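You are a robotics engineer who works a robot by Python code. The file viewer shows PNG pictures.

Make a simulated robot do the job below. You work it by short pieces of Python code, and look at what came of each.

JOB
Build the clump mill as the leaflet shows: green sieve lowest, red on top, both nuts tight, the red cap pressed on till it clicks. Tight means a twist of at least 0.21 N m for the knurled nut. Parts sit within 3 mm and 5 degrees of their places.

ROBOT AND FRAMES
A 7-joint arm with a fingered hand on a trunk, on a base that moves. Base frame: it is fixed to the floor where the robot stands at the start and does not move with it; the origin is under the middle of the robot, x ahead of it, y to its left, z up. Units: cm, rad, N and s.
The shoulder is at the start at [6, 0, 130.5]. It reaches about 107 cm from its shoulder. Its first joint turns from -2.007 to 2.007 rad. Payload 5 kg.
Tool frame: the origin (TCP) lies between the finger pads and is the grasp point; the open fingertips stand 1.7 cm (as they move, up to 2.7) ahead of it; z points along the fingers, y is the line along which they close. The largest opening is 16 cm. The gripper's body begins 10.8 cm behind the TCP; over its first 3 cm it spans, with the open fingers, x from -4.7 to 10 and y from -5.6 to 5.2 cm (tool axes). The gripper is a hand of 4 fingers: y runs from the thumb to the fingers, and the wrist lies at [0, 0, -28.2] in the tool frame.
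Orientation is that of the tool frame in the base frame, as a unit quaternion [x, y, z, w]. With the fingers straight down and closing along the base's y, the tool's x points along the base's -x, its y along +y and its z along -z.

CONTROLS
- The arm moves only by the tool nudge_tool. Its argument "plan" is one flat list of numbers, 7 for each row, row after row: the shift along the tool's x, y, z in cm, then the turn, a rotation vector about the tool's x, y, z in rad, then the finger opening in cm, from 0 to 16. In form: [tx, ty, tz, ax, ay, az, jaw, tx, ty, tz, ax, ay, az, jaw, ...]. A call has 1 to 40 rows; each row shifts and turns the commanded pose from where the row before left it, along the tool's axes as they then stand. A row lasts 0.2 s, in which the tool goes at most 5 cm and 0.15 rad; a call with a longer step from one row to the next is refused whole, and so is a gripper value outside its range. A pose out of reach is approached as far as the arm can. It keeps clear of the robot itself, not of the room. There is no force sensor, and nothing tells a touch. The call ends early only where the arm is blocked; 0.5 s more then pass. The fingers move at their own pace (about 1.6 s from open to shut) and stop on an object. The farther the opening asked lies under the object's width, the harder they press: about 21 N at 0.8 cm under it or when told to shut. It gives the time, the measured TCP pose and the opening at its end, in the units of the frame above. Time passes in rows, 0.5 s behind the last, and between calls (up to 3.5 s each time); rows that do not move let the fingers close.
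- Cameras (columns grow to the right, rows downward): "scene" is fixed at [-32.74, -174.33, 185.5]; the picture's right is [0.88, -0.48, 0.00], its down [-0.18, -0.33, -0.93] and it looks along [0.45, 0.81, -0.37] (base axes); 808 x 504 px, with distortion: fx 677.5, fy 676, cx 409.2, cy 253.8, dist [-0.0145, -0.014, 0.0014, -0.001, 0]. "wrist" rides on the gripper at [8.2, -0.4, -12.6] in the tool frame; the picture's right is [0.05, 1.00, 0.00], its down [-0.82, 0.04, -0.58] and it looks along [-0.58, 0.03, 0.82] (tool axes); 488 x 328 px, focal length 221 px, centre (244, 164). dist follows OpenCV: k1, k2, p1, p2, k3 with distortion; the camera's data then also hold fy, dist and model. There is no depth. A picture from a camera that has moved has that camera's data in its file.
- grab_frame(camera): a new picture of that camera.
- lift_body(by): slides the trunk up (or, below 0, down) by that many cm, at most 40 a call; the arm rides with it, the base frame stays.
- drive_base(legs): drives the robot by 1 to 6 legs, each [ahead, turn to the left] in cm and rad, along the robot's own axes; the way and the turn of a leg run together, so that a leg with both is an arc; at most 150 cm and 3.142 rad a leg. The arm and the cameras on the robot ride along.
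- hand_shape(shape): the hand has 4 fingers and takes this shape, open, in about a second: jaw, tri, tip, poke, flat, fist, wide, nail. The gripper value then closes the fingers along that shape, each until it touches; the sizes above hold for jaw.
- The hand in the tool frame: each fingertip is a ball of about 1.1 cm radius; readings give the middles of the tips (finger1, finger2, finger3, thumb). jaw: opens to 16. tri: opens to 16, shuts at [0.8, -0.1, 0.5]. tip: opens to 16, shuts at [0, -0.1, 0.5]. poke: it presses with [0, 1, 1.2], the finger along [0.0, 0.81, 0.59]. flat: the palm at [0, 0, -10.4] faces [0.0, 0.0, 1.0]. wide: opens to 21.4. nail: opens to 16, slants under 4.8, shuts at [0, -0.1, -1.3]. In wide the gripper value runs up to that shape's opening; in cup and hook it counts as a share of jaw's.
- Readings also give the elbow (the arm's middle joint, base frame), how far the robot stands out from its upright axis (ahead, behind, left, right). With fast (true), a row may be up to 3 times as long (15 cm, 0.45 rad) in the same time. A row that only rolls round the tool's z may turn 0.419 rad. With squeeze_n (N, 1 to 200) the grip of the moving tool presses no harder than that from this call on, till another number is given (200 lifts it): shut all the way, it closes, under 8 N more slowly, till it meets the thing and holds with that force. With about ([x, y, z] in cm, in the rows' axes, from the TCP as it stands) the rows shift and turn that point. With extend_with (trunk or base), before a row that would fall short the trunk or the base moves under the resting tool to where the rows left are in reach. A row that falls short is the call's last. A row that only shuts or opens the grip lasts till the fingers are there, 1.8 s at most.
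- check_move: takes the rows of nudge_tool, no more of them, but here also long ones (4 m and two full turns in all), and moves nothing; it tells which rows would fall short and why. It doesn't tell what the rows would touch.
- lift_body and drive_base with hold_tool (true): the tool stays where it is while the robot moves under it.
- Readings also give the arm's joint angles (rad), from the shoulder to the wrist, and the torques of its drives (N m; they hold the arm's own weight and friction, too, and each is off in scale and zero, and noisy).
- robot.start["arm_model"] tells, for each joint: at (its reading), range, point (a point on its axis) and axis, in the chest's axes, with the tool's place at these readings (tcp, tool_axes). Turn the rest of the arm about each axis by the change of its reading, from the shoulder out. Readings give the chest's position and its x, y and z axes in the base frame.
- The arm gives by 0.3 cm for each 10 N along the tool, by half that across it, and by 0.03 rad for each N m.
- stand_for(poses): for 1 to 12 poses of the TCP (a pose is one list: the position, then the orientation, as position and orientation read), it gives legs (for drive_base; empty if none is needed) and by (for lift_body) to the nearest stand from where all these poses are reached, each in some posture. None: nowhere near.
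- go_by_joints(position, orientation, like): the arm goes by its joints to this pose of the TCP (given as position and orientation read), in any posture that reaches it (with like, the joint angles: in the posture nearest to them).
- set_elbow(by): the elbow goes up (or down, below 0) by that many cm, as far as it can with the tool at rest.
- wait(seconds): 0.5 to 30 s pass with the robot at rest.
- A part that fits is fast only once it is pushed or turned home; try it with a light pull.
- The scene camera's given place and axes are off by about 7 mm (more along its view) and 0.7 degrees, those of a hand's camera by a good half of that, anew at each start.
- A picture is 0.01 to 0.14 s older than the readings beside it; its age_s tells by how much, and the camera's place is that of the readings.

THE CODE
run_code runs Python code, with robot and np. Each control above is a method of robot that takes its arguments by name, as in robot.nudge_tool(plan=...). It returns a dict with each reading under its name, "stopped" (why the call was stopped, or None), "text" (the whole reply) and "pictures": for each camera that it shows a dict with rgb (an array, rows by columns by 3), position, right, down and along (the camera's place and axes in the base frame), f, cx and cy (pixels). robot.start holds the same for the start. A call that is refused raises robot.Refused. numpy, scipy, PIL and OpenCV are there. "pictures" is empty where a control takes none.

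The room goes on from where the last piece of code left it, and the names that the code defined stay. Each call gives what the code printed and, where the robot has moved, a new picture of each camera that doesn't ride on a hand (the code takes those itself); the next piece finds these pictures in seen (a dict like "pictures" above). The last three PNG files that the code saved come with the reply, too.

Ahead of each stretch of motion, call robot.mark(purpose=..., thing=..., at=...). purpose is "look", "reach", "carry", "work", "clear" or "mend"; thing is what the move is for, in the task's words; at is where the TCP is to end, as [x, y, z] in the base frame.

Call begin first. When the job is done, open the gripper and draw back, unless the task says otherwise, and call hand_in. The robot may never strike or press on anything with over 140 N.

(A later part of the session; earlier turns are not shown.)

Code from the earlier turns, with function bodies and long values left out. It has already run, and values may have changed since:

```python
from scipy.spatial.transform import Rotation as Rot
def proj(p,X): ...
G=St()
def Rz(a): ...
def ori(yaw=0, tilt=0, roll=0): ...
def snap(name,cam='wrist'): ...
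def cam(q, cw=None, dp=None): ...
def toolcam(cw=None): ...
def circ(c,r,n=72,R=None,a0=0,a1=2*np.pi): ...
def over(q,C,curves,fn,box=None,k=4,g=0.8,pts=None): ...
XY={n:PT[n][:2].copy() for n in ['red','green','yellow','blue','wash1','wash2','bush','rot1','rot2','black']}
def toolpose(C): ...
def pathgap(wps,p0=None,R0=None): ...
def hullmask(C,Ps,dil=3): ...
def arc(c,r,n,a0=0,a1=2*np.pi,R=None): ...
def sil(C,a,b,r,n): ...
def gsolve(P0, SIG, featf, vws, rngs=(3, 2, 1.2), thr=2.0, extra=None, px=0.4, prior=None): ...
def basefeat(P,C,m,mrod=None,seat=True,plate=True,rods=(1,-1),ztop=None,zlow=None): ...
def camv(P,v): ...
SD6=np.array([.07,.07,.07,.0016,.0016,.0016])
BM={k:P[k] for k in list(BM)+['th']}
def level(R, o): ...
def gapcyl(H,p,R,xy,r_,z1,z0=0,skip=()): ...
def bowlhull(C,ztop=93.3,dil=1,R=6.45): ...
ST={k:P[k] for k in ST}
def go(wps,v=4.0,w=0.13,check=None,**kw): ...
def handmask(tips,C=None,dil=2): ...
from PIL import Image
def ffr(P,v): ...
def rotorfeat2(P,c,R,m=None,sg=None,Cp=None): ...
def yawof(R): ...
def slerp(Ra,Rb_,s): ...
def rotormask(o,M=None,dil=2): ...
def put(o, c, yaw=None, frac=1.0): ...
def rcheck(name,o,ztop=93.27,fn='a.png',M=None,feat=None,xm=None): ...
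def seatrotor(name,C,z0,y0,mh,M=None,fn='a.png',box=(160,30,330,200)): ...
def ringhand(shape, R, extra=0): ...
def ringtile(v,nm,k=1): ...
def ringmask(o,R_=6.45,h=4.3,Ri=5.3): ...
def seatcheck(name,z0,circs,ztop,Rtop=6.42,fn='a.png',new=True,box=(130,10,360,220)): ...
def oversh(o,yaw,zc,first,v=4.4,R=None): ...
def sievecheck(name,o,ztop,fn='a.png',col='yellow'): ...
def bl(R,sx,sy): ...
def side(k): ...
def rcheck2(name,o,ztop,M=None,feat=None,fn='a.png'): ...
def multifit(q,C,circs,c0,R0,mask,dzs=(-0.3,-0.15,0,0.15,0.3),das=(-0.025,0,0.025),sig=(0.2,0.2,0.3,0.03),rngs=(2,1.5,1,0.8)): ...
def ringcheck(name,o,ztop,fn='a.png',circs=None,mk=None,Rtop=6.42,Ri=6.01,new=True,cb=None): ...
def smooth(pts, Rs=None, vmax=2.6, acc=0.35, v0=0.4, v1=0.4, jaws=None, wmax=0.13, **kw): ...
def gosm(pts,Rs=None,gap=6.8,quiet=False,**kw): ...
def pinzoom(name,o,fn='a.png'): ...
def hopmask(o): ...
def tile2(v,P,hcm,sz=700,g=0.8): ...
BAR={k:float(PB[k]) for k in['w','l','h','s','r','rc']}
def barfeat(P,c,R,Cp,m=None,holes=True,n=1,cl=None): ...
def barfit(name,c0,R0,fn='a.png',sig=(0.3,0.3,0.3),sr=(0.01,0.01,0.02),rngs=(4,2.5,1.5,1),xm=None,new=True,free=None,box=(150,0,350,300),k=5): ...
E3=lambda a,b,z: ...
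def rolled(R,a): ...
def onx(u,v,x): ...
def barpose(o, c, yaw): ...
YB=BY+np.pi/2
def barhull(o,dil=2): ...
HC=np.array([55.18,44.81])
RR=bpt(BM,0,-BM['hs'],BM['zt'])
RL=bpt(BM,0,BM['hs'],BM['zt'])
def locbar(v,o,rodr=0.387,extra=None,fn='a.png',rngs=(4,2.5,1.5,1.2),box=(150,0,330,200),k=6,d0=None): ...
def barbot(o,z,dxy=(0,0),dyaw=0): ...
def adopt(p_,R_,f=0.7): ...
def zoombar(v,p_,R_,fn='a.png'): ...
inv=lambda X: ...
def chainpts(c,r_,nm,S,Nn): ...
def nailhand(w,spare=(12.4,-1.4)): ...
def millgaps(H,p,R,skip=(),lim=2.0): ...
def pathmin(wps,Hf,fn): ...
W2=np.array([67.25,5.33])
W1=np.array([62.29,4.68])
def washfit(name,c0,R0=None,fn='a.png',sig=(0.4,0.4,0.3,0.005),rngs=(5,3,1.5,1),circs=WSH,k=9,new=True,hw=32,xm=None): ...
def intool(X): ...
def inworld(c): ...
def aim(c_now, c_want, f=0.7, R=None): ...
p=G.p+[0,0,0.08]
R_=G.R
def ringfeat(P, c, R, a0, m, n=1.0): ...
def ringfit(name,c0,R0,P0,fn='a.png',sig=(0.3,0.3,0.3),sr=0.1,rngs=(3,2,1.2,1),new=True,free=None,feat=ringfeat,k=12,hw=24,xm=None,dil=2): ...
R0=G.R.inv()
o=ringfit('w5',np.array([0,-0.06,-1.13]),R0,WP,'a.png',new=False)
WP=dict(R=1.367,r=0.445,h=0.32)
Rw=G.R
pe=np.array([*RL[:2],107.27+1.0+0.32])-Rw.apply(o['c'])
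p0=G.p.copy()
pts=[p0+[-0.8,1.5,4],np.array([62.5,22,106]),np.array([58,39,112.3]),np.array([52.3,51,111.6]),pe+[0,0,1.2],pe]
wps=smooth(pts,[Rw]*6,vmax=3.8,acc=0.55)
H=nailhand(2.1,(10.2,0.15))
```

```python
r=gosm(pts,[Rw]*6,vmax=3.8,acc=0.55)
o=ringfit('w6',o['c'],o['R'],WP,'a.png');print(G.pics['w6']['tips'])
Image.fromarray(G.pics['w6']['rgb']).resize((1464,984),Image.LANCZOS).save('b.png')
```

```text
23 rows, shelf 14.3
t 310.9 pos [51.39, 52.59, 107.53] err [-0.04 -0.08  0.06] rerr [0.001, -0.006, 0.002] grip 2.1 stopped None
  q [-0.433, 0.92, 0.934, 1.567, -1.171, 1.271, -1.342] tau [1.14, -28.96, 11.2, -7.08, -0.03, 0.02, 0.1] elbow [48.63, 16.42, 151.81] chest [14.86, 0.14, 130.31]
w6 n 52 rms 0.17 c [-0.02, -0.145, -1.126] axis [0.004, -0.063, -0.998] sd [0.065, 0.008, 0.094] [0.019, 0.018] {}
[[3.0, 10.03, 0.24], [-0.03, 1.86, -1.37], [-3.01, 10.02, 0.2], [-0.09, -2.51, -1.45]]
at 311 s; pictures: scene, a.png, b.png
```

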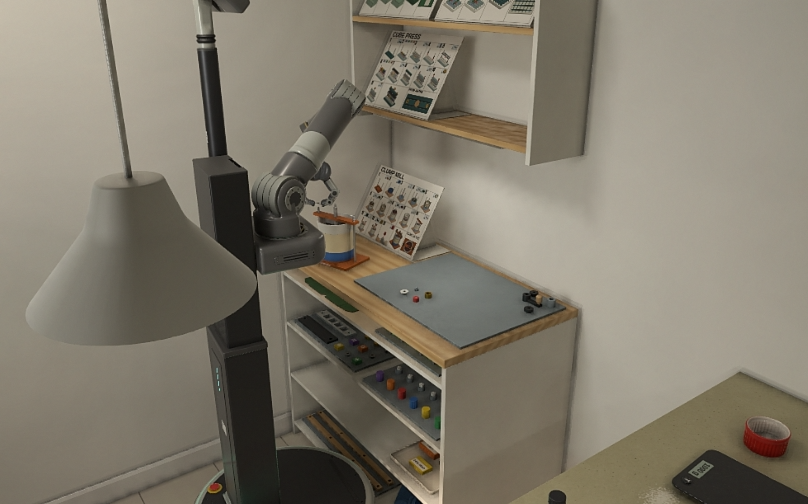

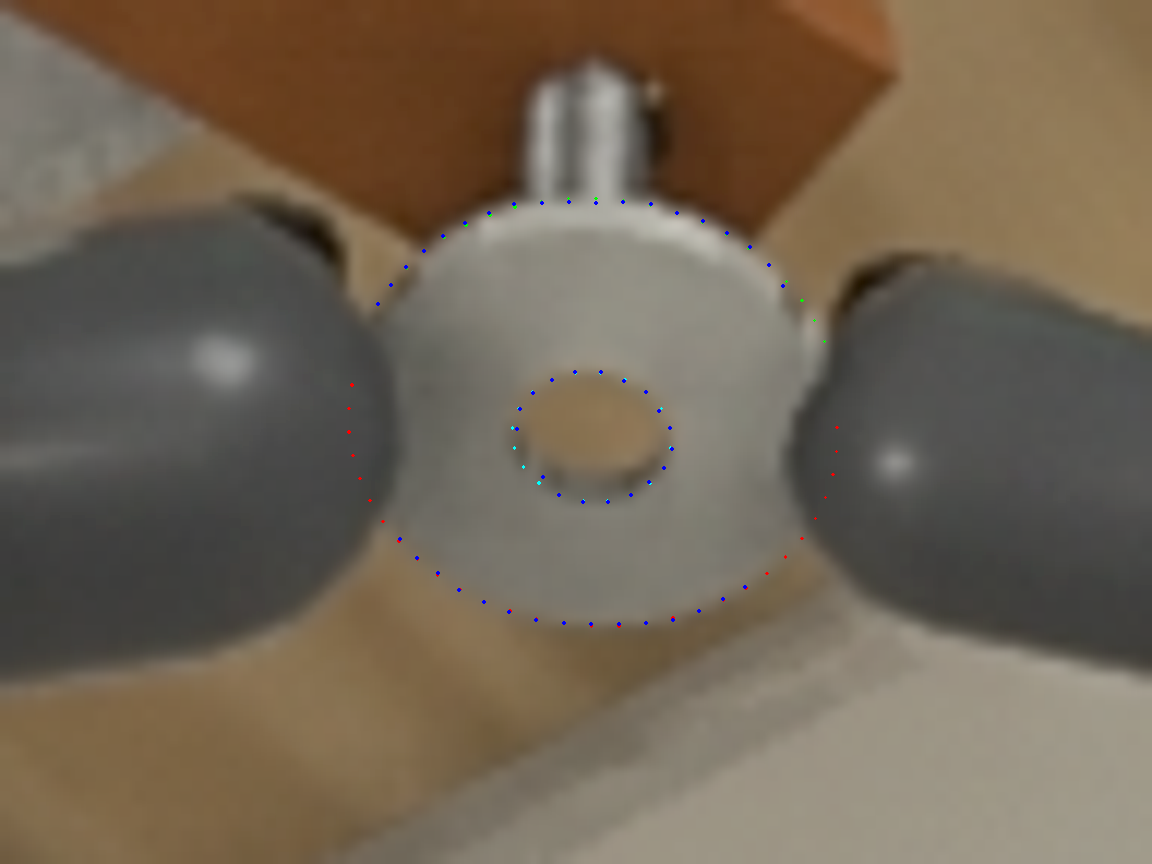

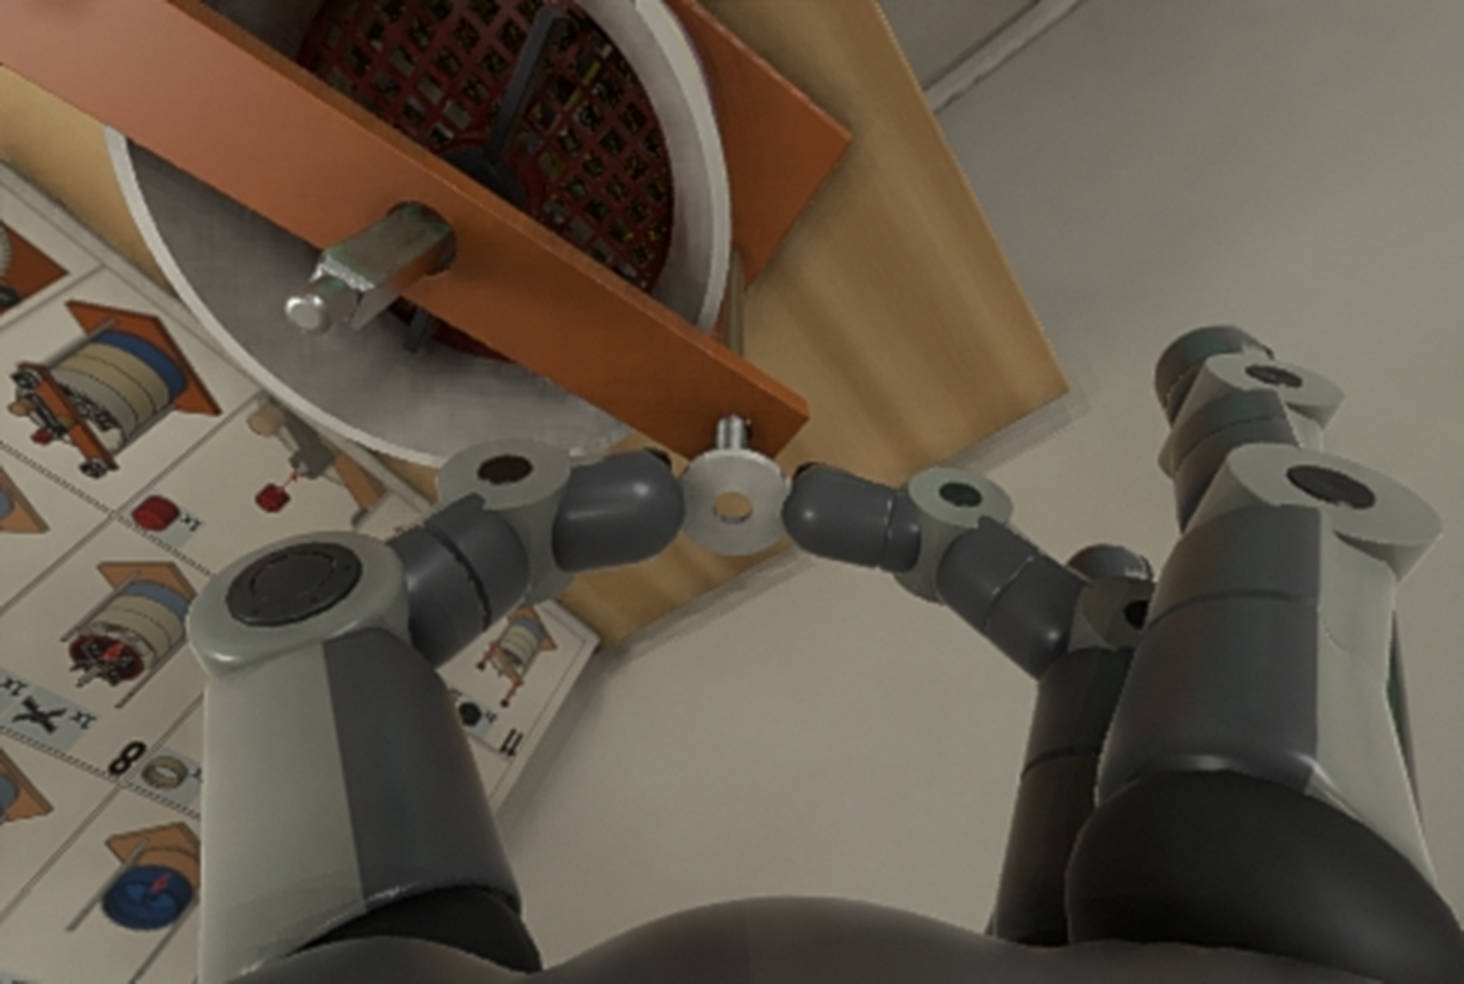

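```python
MB=dict(BAR,h=0.97,bo=np.array([0,0,105.25,0.0]))   # bar: across, along, top z, yaw
def barframe(P):
    R=Rz(YB-np.pi/2+P['bo'][3]);return np.array([55.2,44.87,P['bo'][2]])+R.apply([P['bo'][0],P['bo'][1],0]),R
def cylhull(C,xy,r_,z0,z1,dil=1): return hullmask(C,[np.concatenate([circ([*xy[:2],z],r_) for z in(z0,z1)])],dil)
PARTS=[]   # (xy,r,z0,z1) of things already on the bar
def locmill(v,held=None,fn='a.png',free=None,rngs=(4,2.5,1.5,1.2),d0=None,box=None,k=3,rods=(1,-1),extra=None,P0=None,pin=True,dil=4):
    q=G.pics[v];C0=cam(q);mh=handmask(q['tips'],dil=dil)
    if held is not None: mh=mh|held
    c,R=barframe(MB);mb=hullmask(C0,[np.array([c+R.apply([a,b,z]) for a in(-1.5,1.5) for b in(-10,10) for z in(0,-1)])],3)
    ms=cylhull(C0,ST['c'],0.72,105.2,109.94,3);mr={s_:cylhull(C0,X,0.42,105.2,107.27,3) for s_,X in((1,RL),(-1,RR))}
    mp=np.zeros_like(mh)
    for xy,r_,z0,z1 in PARTS: mp=mp|cylhull(C0,xy,r_,z0,z1,3)
    mlow=cylhull(C0,RL,0.42,89,104.2,3)|cylhull(C0,RR,0.42,89,104.2,3);hb=bowlhull(C0,104.19,3,7.1)
    up=mh|ms|mr[1]|mr[-1]|mp;cl=R.inv().apply(C0['position']-c)
    def ff(P,v_):
        C=camv(P,v_);c,R=barframe(P)
        F=[(*arc([*HC,104.19],7.02,90),None,up|mb),(*arc([*HC,104.19],6.58,80),None,up|mb)]
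        F+=barfeat(P,c,R,None,up,holes=False,n=1,cl=cl)
        F+=[(a,b,None,up|mb|hb|mlow) for a,b,_,_ in basefeat(BM,C,None,seat=False,rods=())]
        for s_ in rods:
            X=RL if s_>0 else RR
            F+=[(a,b,None,mh|mp|ms) for a,b in sil(C,np.array([*X[:2],105.6]),np.array([*X[:2],107.0]),0.387,8)]
        if extra: F+=extra(P,C,mh)
        return C,F
    P=gsolve(dict(MB,**(P0 or {}),**{'d'+v:np.zeros(6) if d0 is None else d0}),{'d'+v:SD6*1.3,**(free or {})},ff,[v],rngs=rngs,prior={'d'+v:np.zeros(6)})
    C,F=ff(P,v);print('loc n',P['_n'],'rms',round(P['_rms'],2),'d',P['d'+v].round(3).tolist(),'sd',P['_sd']['d'+v].round(3).tolist(),{k_:np.round(P[k_],3).tolist() for k_ in (free or {})})
    if fn: over(q,C,[f[0] for f in F],fn,box,k,pts=P['_pts'][v]) if box else over(q,C,[f[0] for f in F],fn,k=k,pts=P['_pts'][v])
    locmill.P=P;locmill.C=C
    return toolpose(C)
def ringhull(o,R_,h,dil=2): return hullmask(toolcam(),[np.concatenate([o['c']+o['R'].apply(circ([0,0,z],R_)) for z in(0,-h)])],dil)
p_,R_=locmill('w6',ringhull(o,1.37,.32),free=dict(bo=np.array([.05,.05,.1,.004]),h=0.05))
def offs(o,p_,R_,X,h):
    B=p_+R_.apply(o['c']+o['R'].apply([0,0,-h]));print('hole-rod in tool axes',R_.inv().apply(B-X).round(3).tolist(),'axis',R_.apply(o['axis']).round(3).tolist(),'p-G.p',(p_-G.p).round(3).tolist())
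offs(o,p_,R_,RL,.32)
```

```text
loc n 172 rms 0.26 d [0.12, -0.029, 0.004, 0.003, -0.0, 0.0] sd [0.015, 0.017, 0.015, 0.001, 0.001, 0.002] {'bo': [0.027, 0.04, 105.087, -0.004], 'h': 1.044}
hole-rod in tool axes [0.013, 0.042, -1.082] axis [0.047, -0.041, 0.998] p-G.p [-0.09, -0.003, 0.075]
at 311 s; pictures: a.png
```

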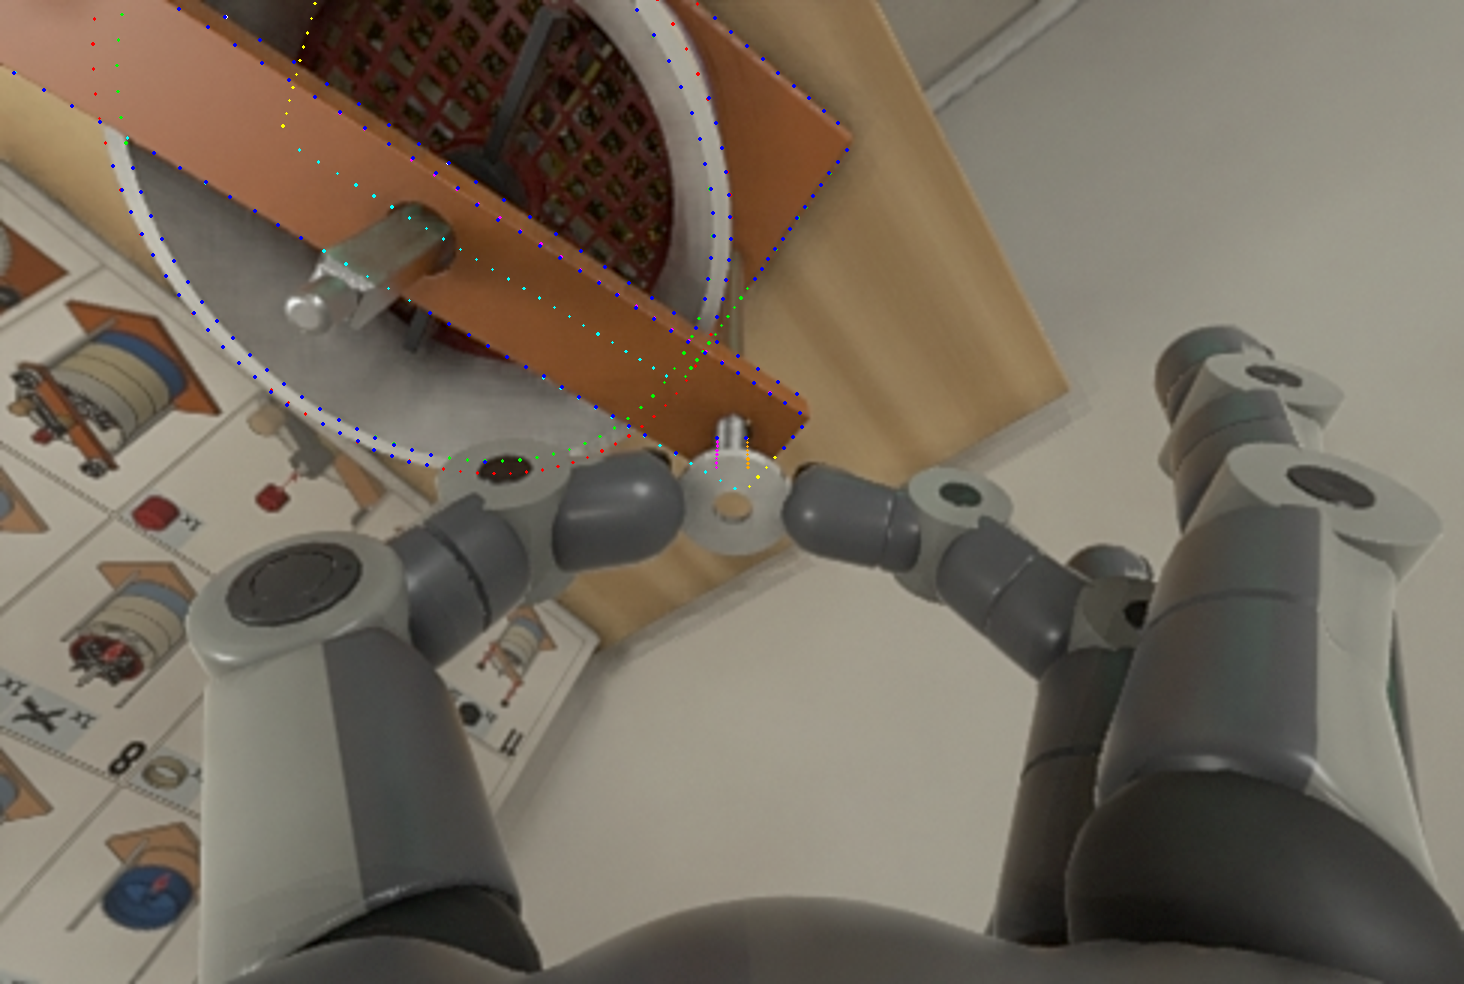

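```python
MB['bo']=np.array([0.01,0.02,105.17,-0.002]);MB['h']=1.0
adopt(p_,R_,0.7)
def ringput(o,X,zb,h,R=None):
    R=G.R if R is None else R
    return np.array([*X[:2],zb])-R.apply(o['c']+o['R'].apply([0,0,-h]))
R1=slerp(G.R,level(G.R,o),0.5)
r=go([(ringput(o,RL,107.6,.32,R1),R1,0,0.4),(ringput(o,RL,106.8,.32,R1),R1,0,0.25)])
o=ringfit('w7',o['c'],o['R'],WP,'a.png');print(G.pics['w7']['tips'])
p_,R_=locmill('w7',ringhull(o,1.37,.32),fn=None);offs(o,p_,R_,RL,.32)
```

```text
t 312.4 pos [51.5, 52.58, 106.05] err [ 0.09 -0.06  0.06] rerr [-0.001, 0.001, -0.0] grip 2.1 stopped None
  q [-0.463, 0.937, 0.902, 1.56, -1.194, 1.264, -1.319] tau [1.12, -29.39, 10.01, -7.23, 0.03, 0.01, 0.26] elbow [48.52, 17.59, 151.44] chest [14.86, 0.14, 130.31]
w7 n 51 rms 0.18 c [-0.015, -0.14, -1.131] axis [0.015, -0.053, -0.999] sd [0.068, 0.008, 0.1] [0.019, 0.02] {}
[[3.0, 10.03, 0.24], [-0.03, 1.86, -1.37], [-3.01, 10.02, 0.2], [-0.09, -2.51, -1.45]]
loc n 157 rms 0.3 d [0.022, 0.044, -0.204, 0.002, -0.0, 0.002] sd [0.007, 0.009, 0.013, 0.001, 0.001, 0.001] {}
hole-rod in tool axes [-0.074, -0.036, 0.444] axis [0.012, -0.024, 1.0] p-G.p [0.081, 0.036, 0.026]
at 312 s; pictures: scene, a.png
```

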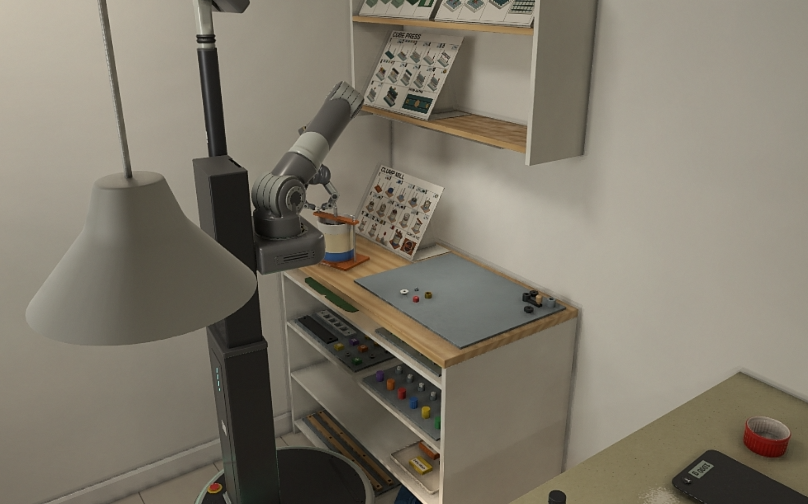

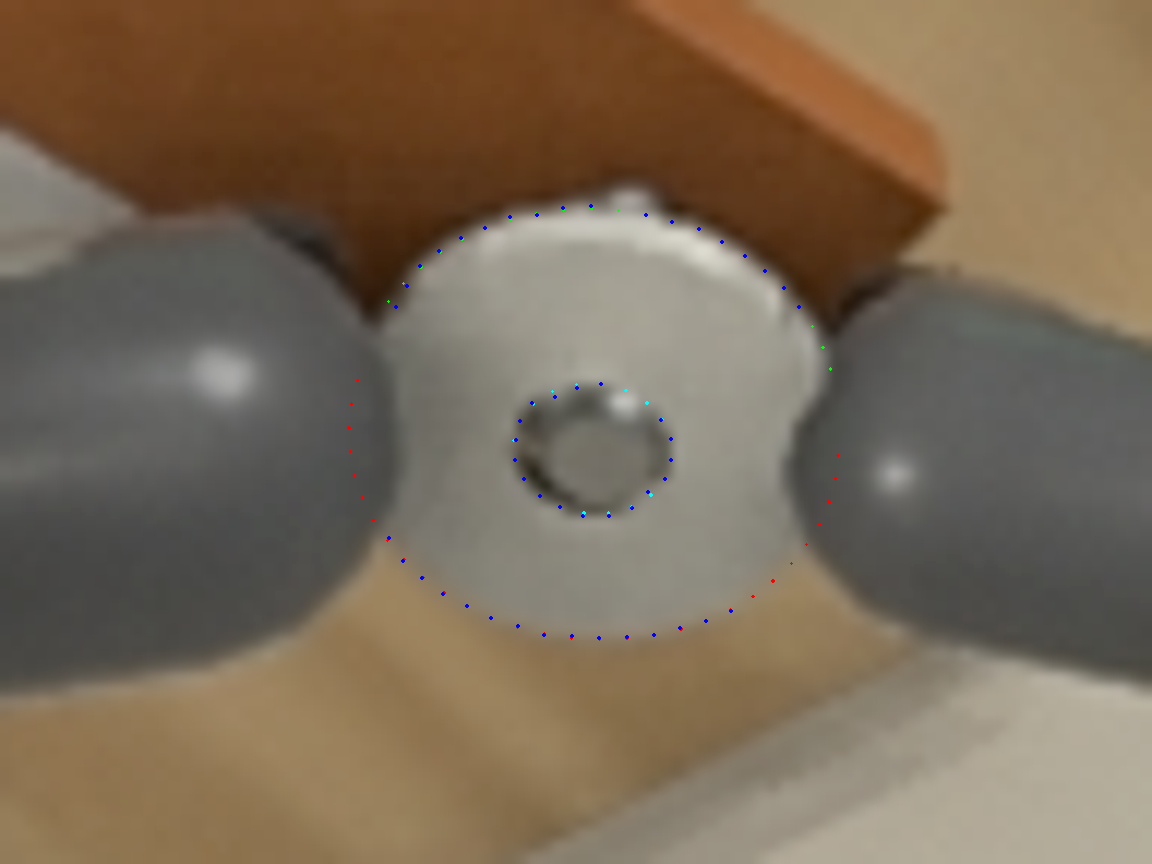

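```python
adopt(p_,R_,0.6)
p=G.p+[0,0,-0.65];R1=G.R
r=go([(p,R1,0,0.35)],quiet=True)
robot.mark(purpose='clear',thing='washer',at=[52,52,111])
r=go([(p,R1,3.7)])
q=snap('w8');print(q['tips'])
Image.fromarray(q['rgb']).crop((194,120,294,200)).resize((1200,960),Image.LANCZOS).save('a.png')
```

```text
t 314.6 pos [51.39, 52.56, 105.4] err [-0.07 -0.1   0.04] rerr [-0.002, 0.002, 0.0] grip 3.67 stopped None
  q [-0.464, 0.942, 0.897, 1.566, -1.197, 1.251, -1.309] tau [1.16, -29.72, 9.9, -7.45, 0.07, 0.2, 0.07] elbow [48.45, 17.72, 150.75] chest [14.86, 0.14, 130.31]
[[3.03, 12.35, -1.43], [-0.08, 2.88, -1.2], [-3.06, 12.39, -1.48], [-0.02, -3.13, -1.41]]
at 315 s; pictures: scene, a.png
```

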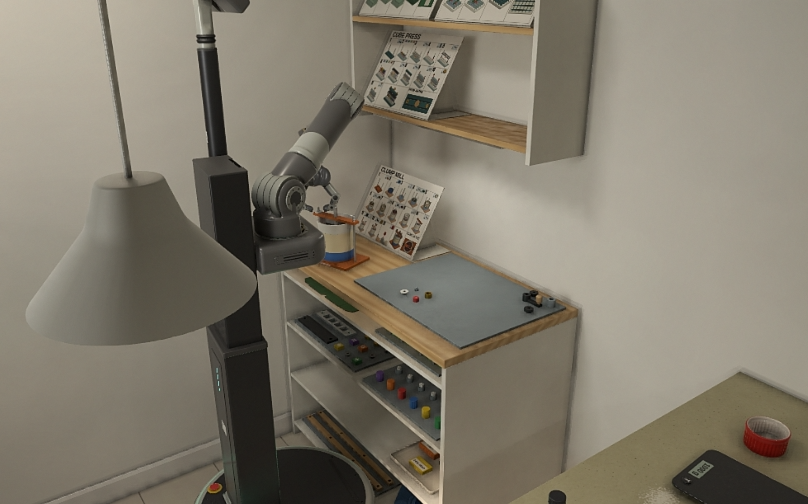

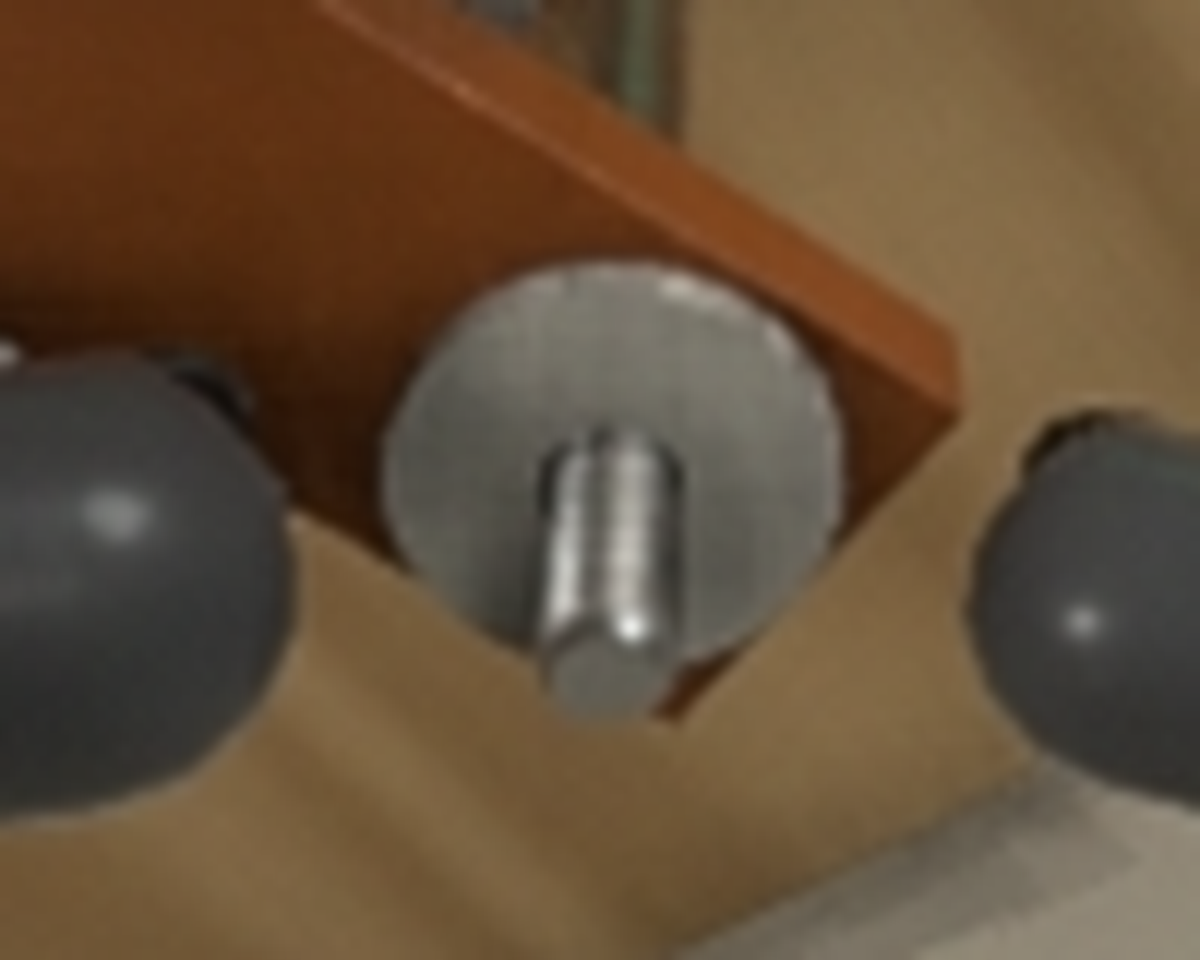

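```python
PARTS=[(RL[:2],1.37,105.15,105.5)]
for y_ in(1.0,1.2,1.4,1.6,1.8,2.0): print(y_,millgaps(nailhand(3.7),np.array([*RR[:2],105.3]),ori(y_),skip=('bar','rodR')),millgaps(nailhand(2.1,(10,.2)),np.array([*RR[:2],105.3]),ori(y_),skip=('bar','rodR')),gapcyl(nailhand(3.7),[*W1,88.7],ori(y_),W2,0.7,89.9),gapcyl(nailhand(3.7),[*W1,88.7],ori(y_),XY['bush'],1.2,90.3))
Rw=ori(1.2);p0=G.p.copy();W1=np.array([62.27,4.62])
pts=[p0+[0,0,3],np.array([51.8,50,111.3]),np.array([56.5,38,111.6]),np.array([61,20,104]),np.array([*W1,94.5])+[0,0.8,0],np.array([*W1,90.9])]
Rs=[G.R,slerp(G.R,Rw,.2),slerp(G.R,Rw,.5),slerp(G.R,Rw,.9),Rw,Rw]
wps=smooth(pts,Rs,jaws=[3.7]*6,vmax=4.8,acc=1.0);print(len(wps),pathmin(wps,nailhand(3.7),millgaps))
```

```text
1.0 {'stack': (1.3, 'f2'), 'shaft': (0.3, 'f3')} {'stack': (-0.2, 'f3'), 'shaft': (-0.2, 'f3')} (1.3, 'th') (0.7, 'th')
1.2 {'stack': (1.3, 'f2'), 'shaft': (1.8, 'f3')} {'stack': (-0.2, 'f3'), 'shaft': (1.4, 'f3')} (0.5, 'th') (1.4, 'th')
1.4 {'stack': (1.3, 'f2')} {'stack': (-0.2, 'f3')} (-0.3, 'th') (2.5, 'th')
1.6 {'stack': (1.4, 'f2')} {'stack': (0.3, 'f3')} (-0.8, 'th') (3.5, 'th')
1.8 {'stack': (1.6, 'f2')} {'stack': (1.6, 'f2')} (-0.8, 'th') (4.5, 'th')
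2.0 {} {'stack': (1.8, 'f2')} (-0.3, 'th') (5.2, 'th')
18 {'stack': (1.8, 'th', 0), 'rodL': (1.3, 'th', 0), 'bar': (0.77, 'th', 0), 'shaft': (1.9, 'th', 4)}
at 315 s; pictures: none, as the robot has not moved
```

```python
Rw=ori(1.12);Rs=[G.R,slerp(G.R,Rw,.2),slerp(G.R,Rw,.5),slerp(G.R,Rw,.9),Rw,Rw]
robot.mark(purpose='reach',thing='washer',at=[*W1.round(1),88.7])
r=gosm(pts,Rs,jaws=[3.7]*6,vmax=4.8,acc=1.0)
WP0=dict(WP,r=0.43)
o=ringfit('w9',intool([*W1,89.87]),G.R.inv(),WP0,'a.png',sig=(.4,.4,.15),sr=0.003,rngs=(7,4,2,1.2));print(inworld(o['c']),G.pics['w9']['tips'])
```

```text
18 rows, shelf 16.2
t 318.5 pos [62.1, 4.63, 91.14] err [-0.17  0.01  0.24] rerr [0.003, -0.001, -0.003] grip 3.67 stopped None
  q [0.534, 0.899, 0.698, 2.185, -1.424, 0.644, -1.693] tau [0.14, -24.13, 6.44, -2.92, -0.21, 0.12, 0.12] elbow [49.66, -13.88, 152.25] chest [14.86, 0.11, 130.41]
w9 n 65 rms 0.14 c [-0.195, -0.114, 1.394] axis [-0.0, -0.0, -1.0] sd [0.033, 0.006, 0.051] [0.003, 0.003] {}
[62.29  4.76 89.75] [[3.03, 12.35, -1.43], [-0.08, 2.88, -1.2], [-2.97, 12.4, -1.51], [-0.02, -3.13, -1.41]]
at 319 s; pictures: scene, a.png
```

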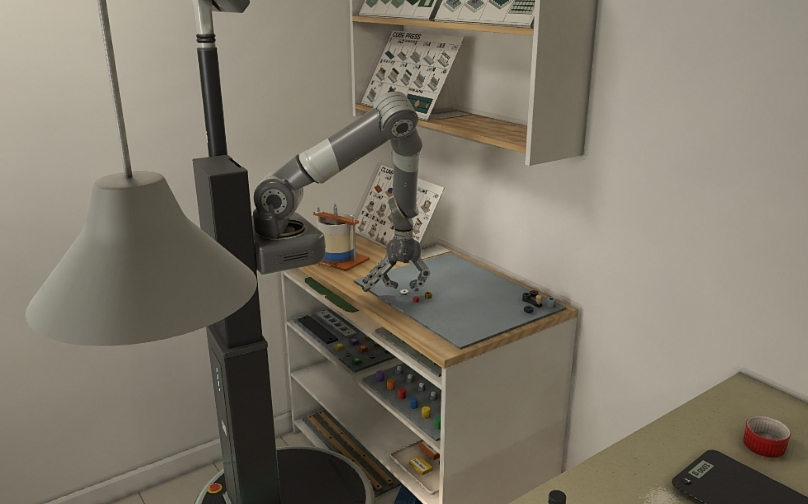

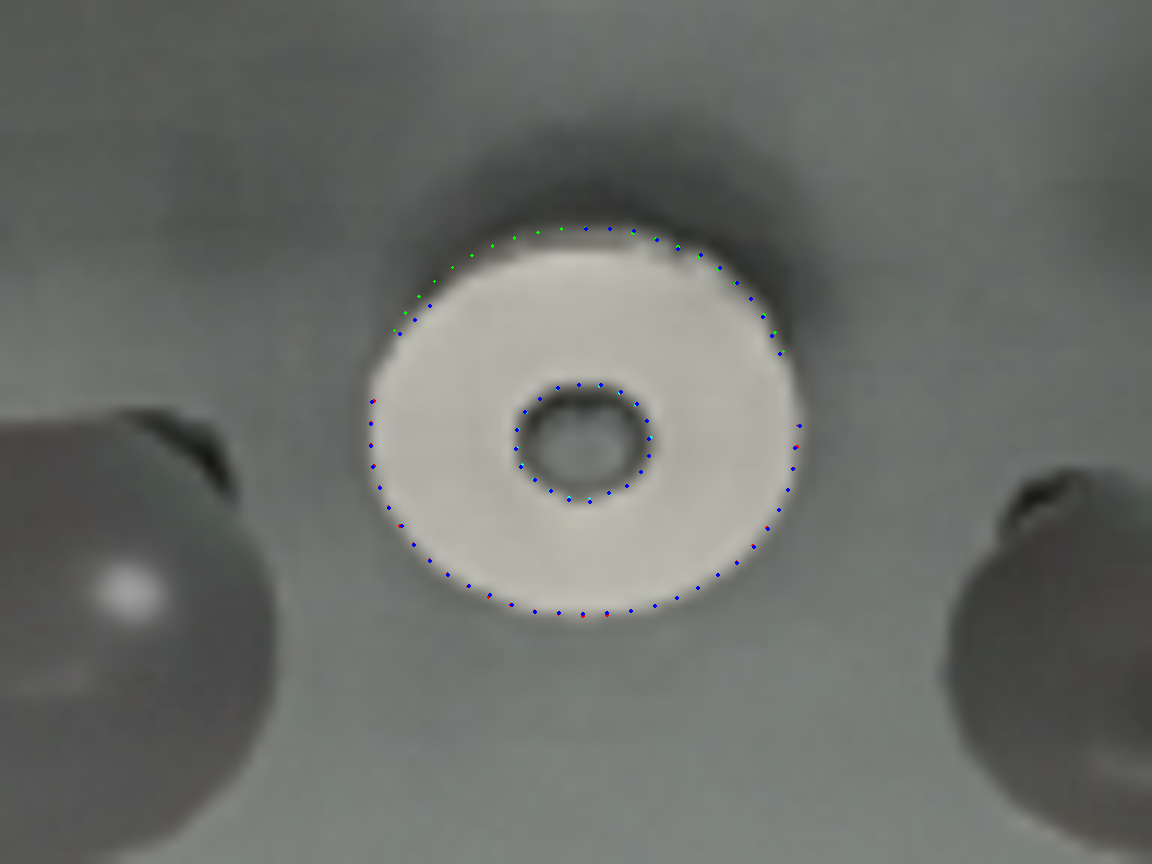

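```python
pg=G.p+G.R.apply([-0.195*0.85+0.03,-0.114*0.85+0.05,0]);pg[2]=88.48
r=go([(pg+[0,0,0.8],G.R,3.7,0.9),(pg,G.R,3.7,0.4)])
o=ringfit('w10',np.array([0,-0.05,-1.15]),G.R.inv(),WP0,'a.png',sig=(.4,.4,.15),sr=0.003,rngs=(4,2,1.2));print(G.pics['w10']['tips'])
```

```text
t 319.8 pos [62.26, 4.62, 88.68] err [-0.11 -0.1   0.2 ] rerr [0.001, -0.002, -0.003] grip 3.72 stopped None
  q [0.49, 0.948, 0.644, 2.161, -1.484, 0.609, -1.627] tau [0.76, -23.46, 6.47, -1.63, 0.06, -0.05, 0.12] elbow [51.33, -13.46, 150.39] chest [14.84, 0.1, 130.41]
w10 n 66 rms 0.12 c [-0.043, -0.051, -1.149] axis [-0.0, 0.0, -1.0] sd [0.028, 0.006, 0.038] [0.003, 0.003] {}
[[3.03, 12.35, -1.43], [0.0, 2.77, -1.25], [-2.97, 12.4, -1.51], [-0.02, -3.13, -1.41]]
at 320 s; pictures: scene, a.png
```

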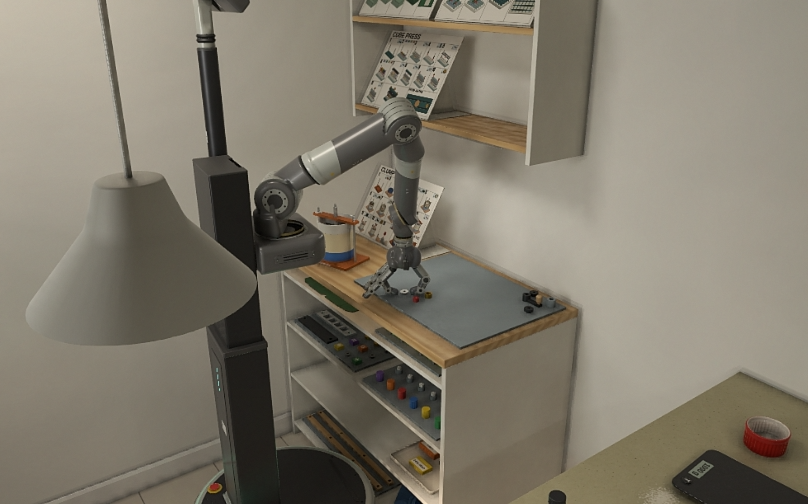

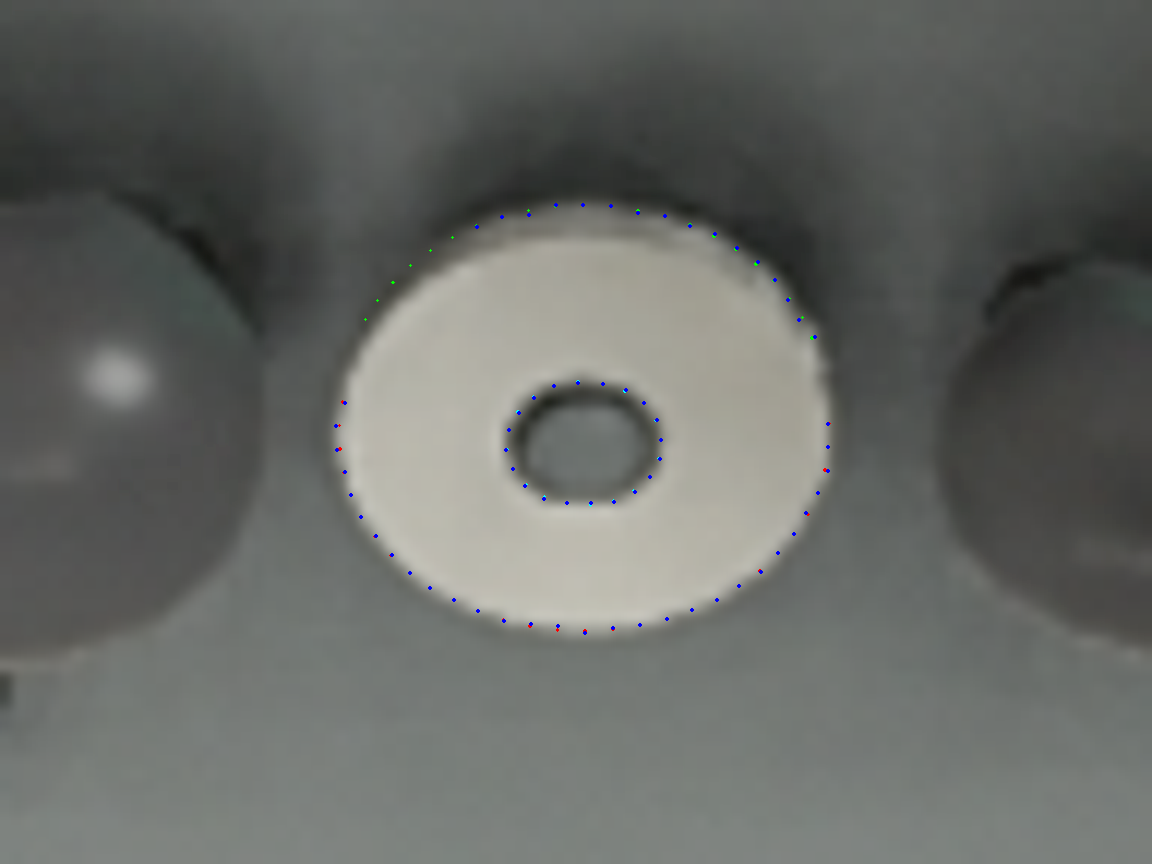

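```python
p=G.p+[0,0,0.03];R_=G.R
robot.mark(purpose='carry',thing='washer',at=[58.9,37.1,105.4])
r=go([(p,R_,0)],hold=2,squeeze_n=5)
r=go([(p+[0,0,0.7],R_,0,0.7),(p+[0,0,2.3],R_,0,0.8)])
o=ringfit('w11',o['c'],o['R'],WP,'a.png');print(G.pics['w11']['tips'])
Rw=ori(1.85);pe=np.array([*RR[:2],107.27+1.0+0.32])-Rw.apply(o['c']);p0=G.p.copy()
pts=[p0+[-0.3,1.5,4],np.array([61,18,104.5]),np.array([59.6,30,109.6]),pe+[0,-0.8,1.5],pe]
Rs=[slerp(G.R,Rw,f) for f in(.1,.6,.95,1,1)]
wps=smooth(pts,Rs,vmax=3.8,acc=0.55);H=nailhand(2.1,(10.2,0.15))
print(len(wps),pathmin(wps,H,millgaps),pathgap(wps)[0].min())
```

```text
t 320.9 pos [62.37, 4.43, 88.85] err [-0.   -0.29  0.34] rerr [0.0, -0.004, -0.003] grip 2.3 stopped None
  q [0.492, 0.948, 0.642, 2.161, -1.485, 0.607, -1.628] tau [0.4, -23.05, 6.39, -2.03, 0.03, 0.17, 0.05] elbow [51.33, -13.46, 150.39] chest [14.85, 0.11, 130.41]
t 322.0 pos [62.15, 4.41, 91.02] err [-0.22 -0.31  0.21] rerr [0.001, -0.002, -0.003] grip 2.05 stopped None
  q [0.531, 0.901, 0.695, 2.183, -1.429, 0.642, -1.689] tau [1.36, -22.96, 7.16, -2.56, 0.02, 0.33, 0.05] elbow [50.14, -13.62, 151.8] chest [14.87, 0.12, 130.35]
w11 n 48 rms 0.18 c [-0.181, -0.035, -1.004] axis [0.014, -0.025, -1.0] sd [0.085, 0.01, 0.12] [0.021, 0.021] {}
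[[3.03, 10.06, 0.09], [-0.04, 1.98, -1.16], [-2.95, 10.05, 0.2], [-0.04, -2.4, -1.43]]
17 {'rodR': (1.3, 'f2', 16)} 15.4
at 322 s; pictures: scene, a.png
```

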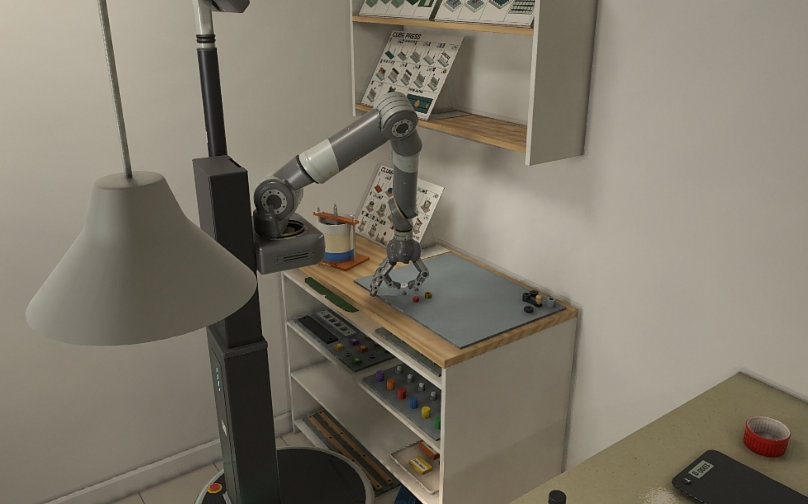

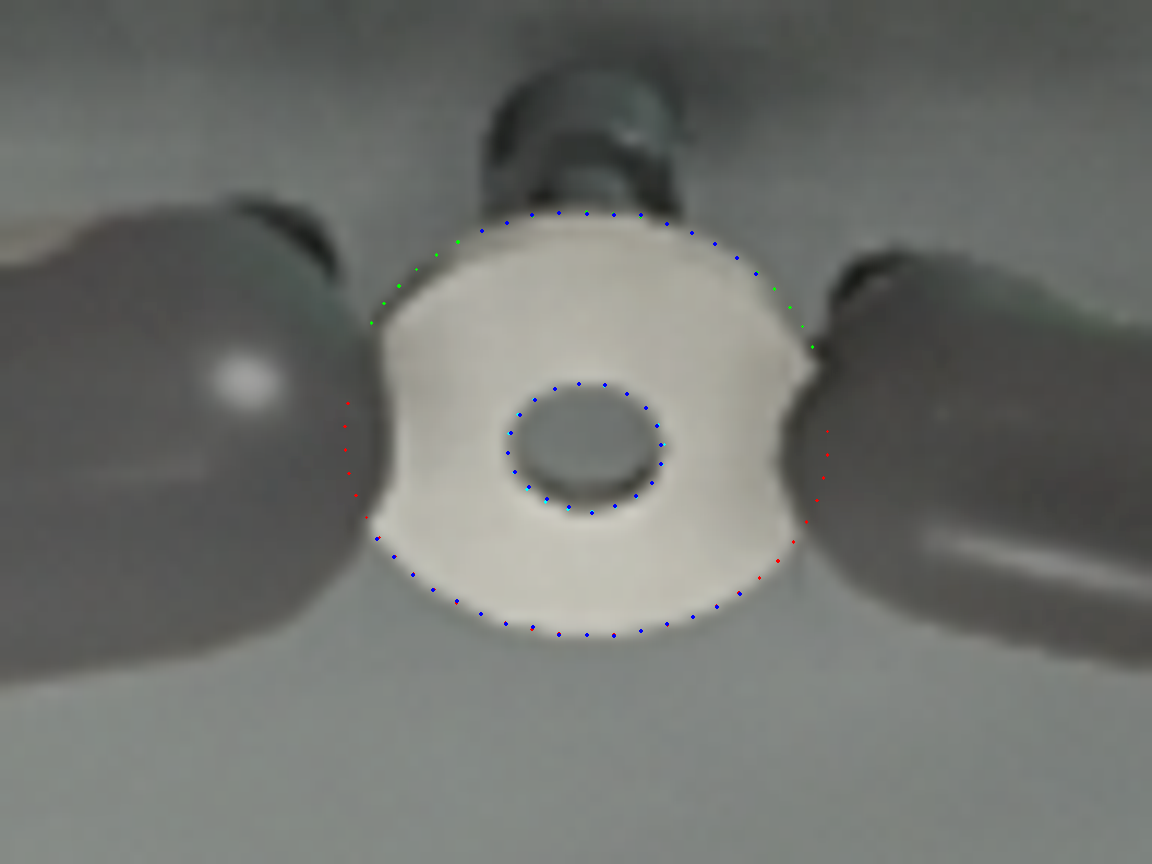

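```python
r=gosm(pts,Rs,vmax=3.8,acc=0.55)
o=ringfit('w12',np.array([-0.1,-0.04,-1.1]),o['R'],WP,'a.png',sig=(.3,.3,.1));print(G.pics['w12']['tips'])
p_,R_=locmill('w12',ringhull(o,1.37,.32),fn='b.png');offs(o,p_,R_,RR,.32)
```

```text
17 rows, shelf 15.4
t 325.7 pos [58.85, 36.8, 107.73] err [-0.06 -0.15  0.14] rerr [-0.003, 0.002, -0.005] grip 2.05 stopped None
  q [0.019, 0.838, 1.061, 1.854, -1.201, 1.185, -2.311] tau [1.65, -24.71, 10.2, -6.53, -0.07, 0.12, 0.16] elbow [51.15, 3.15, 154.79] chest [14.85, 0.13, 130.35]
w12 n 53 rms 0.25 c [-0.134, -0.047, -1.063] axis [0.015, -0.049, -0.999] sd [0.052, 0.008, 0.075] [0.017, 0.017] {}
[[3.03, 10.06, 0.09], [-0.04, 1.98, -1.16], [-2.95, 10.05, 0.2], [-0.04, -2.4, -1.43]]
loc n 145 rms 0.23 d [0.21, 0.129, -0.122, 0.004, 0.006, -0.001] sd [0.01, 0.011, 0.014, 0.001, 0.001, 0.001] {}
hole-rod in tool axes [0.082, 0.089, -1.046] axis [0.058, -0.002, 0.998] p-G.p [-0.07, -0.061, -0.011]
at 326 s; pictures: scene, a.png, b.png
```

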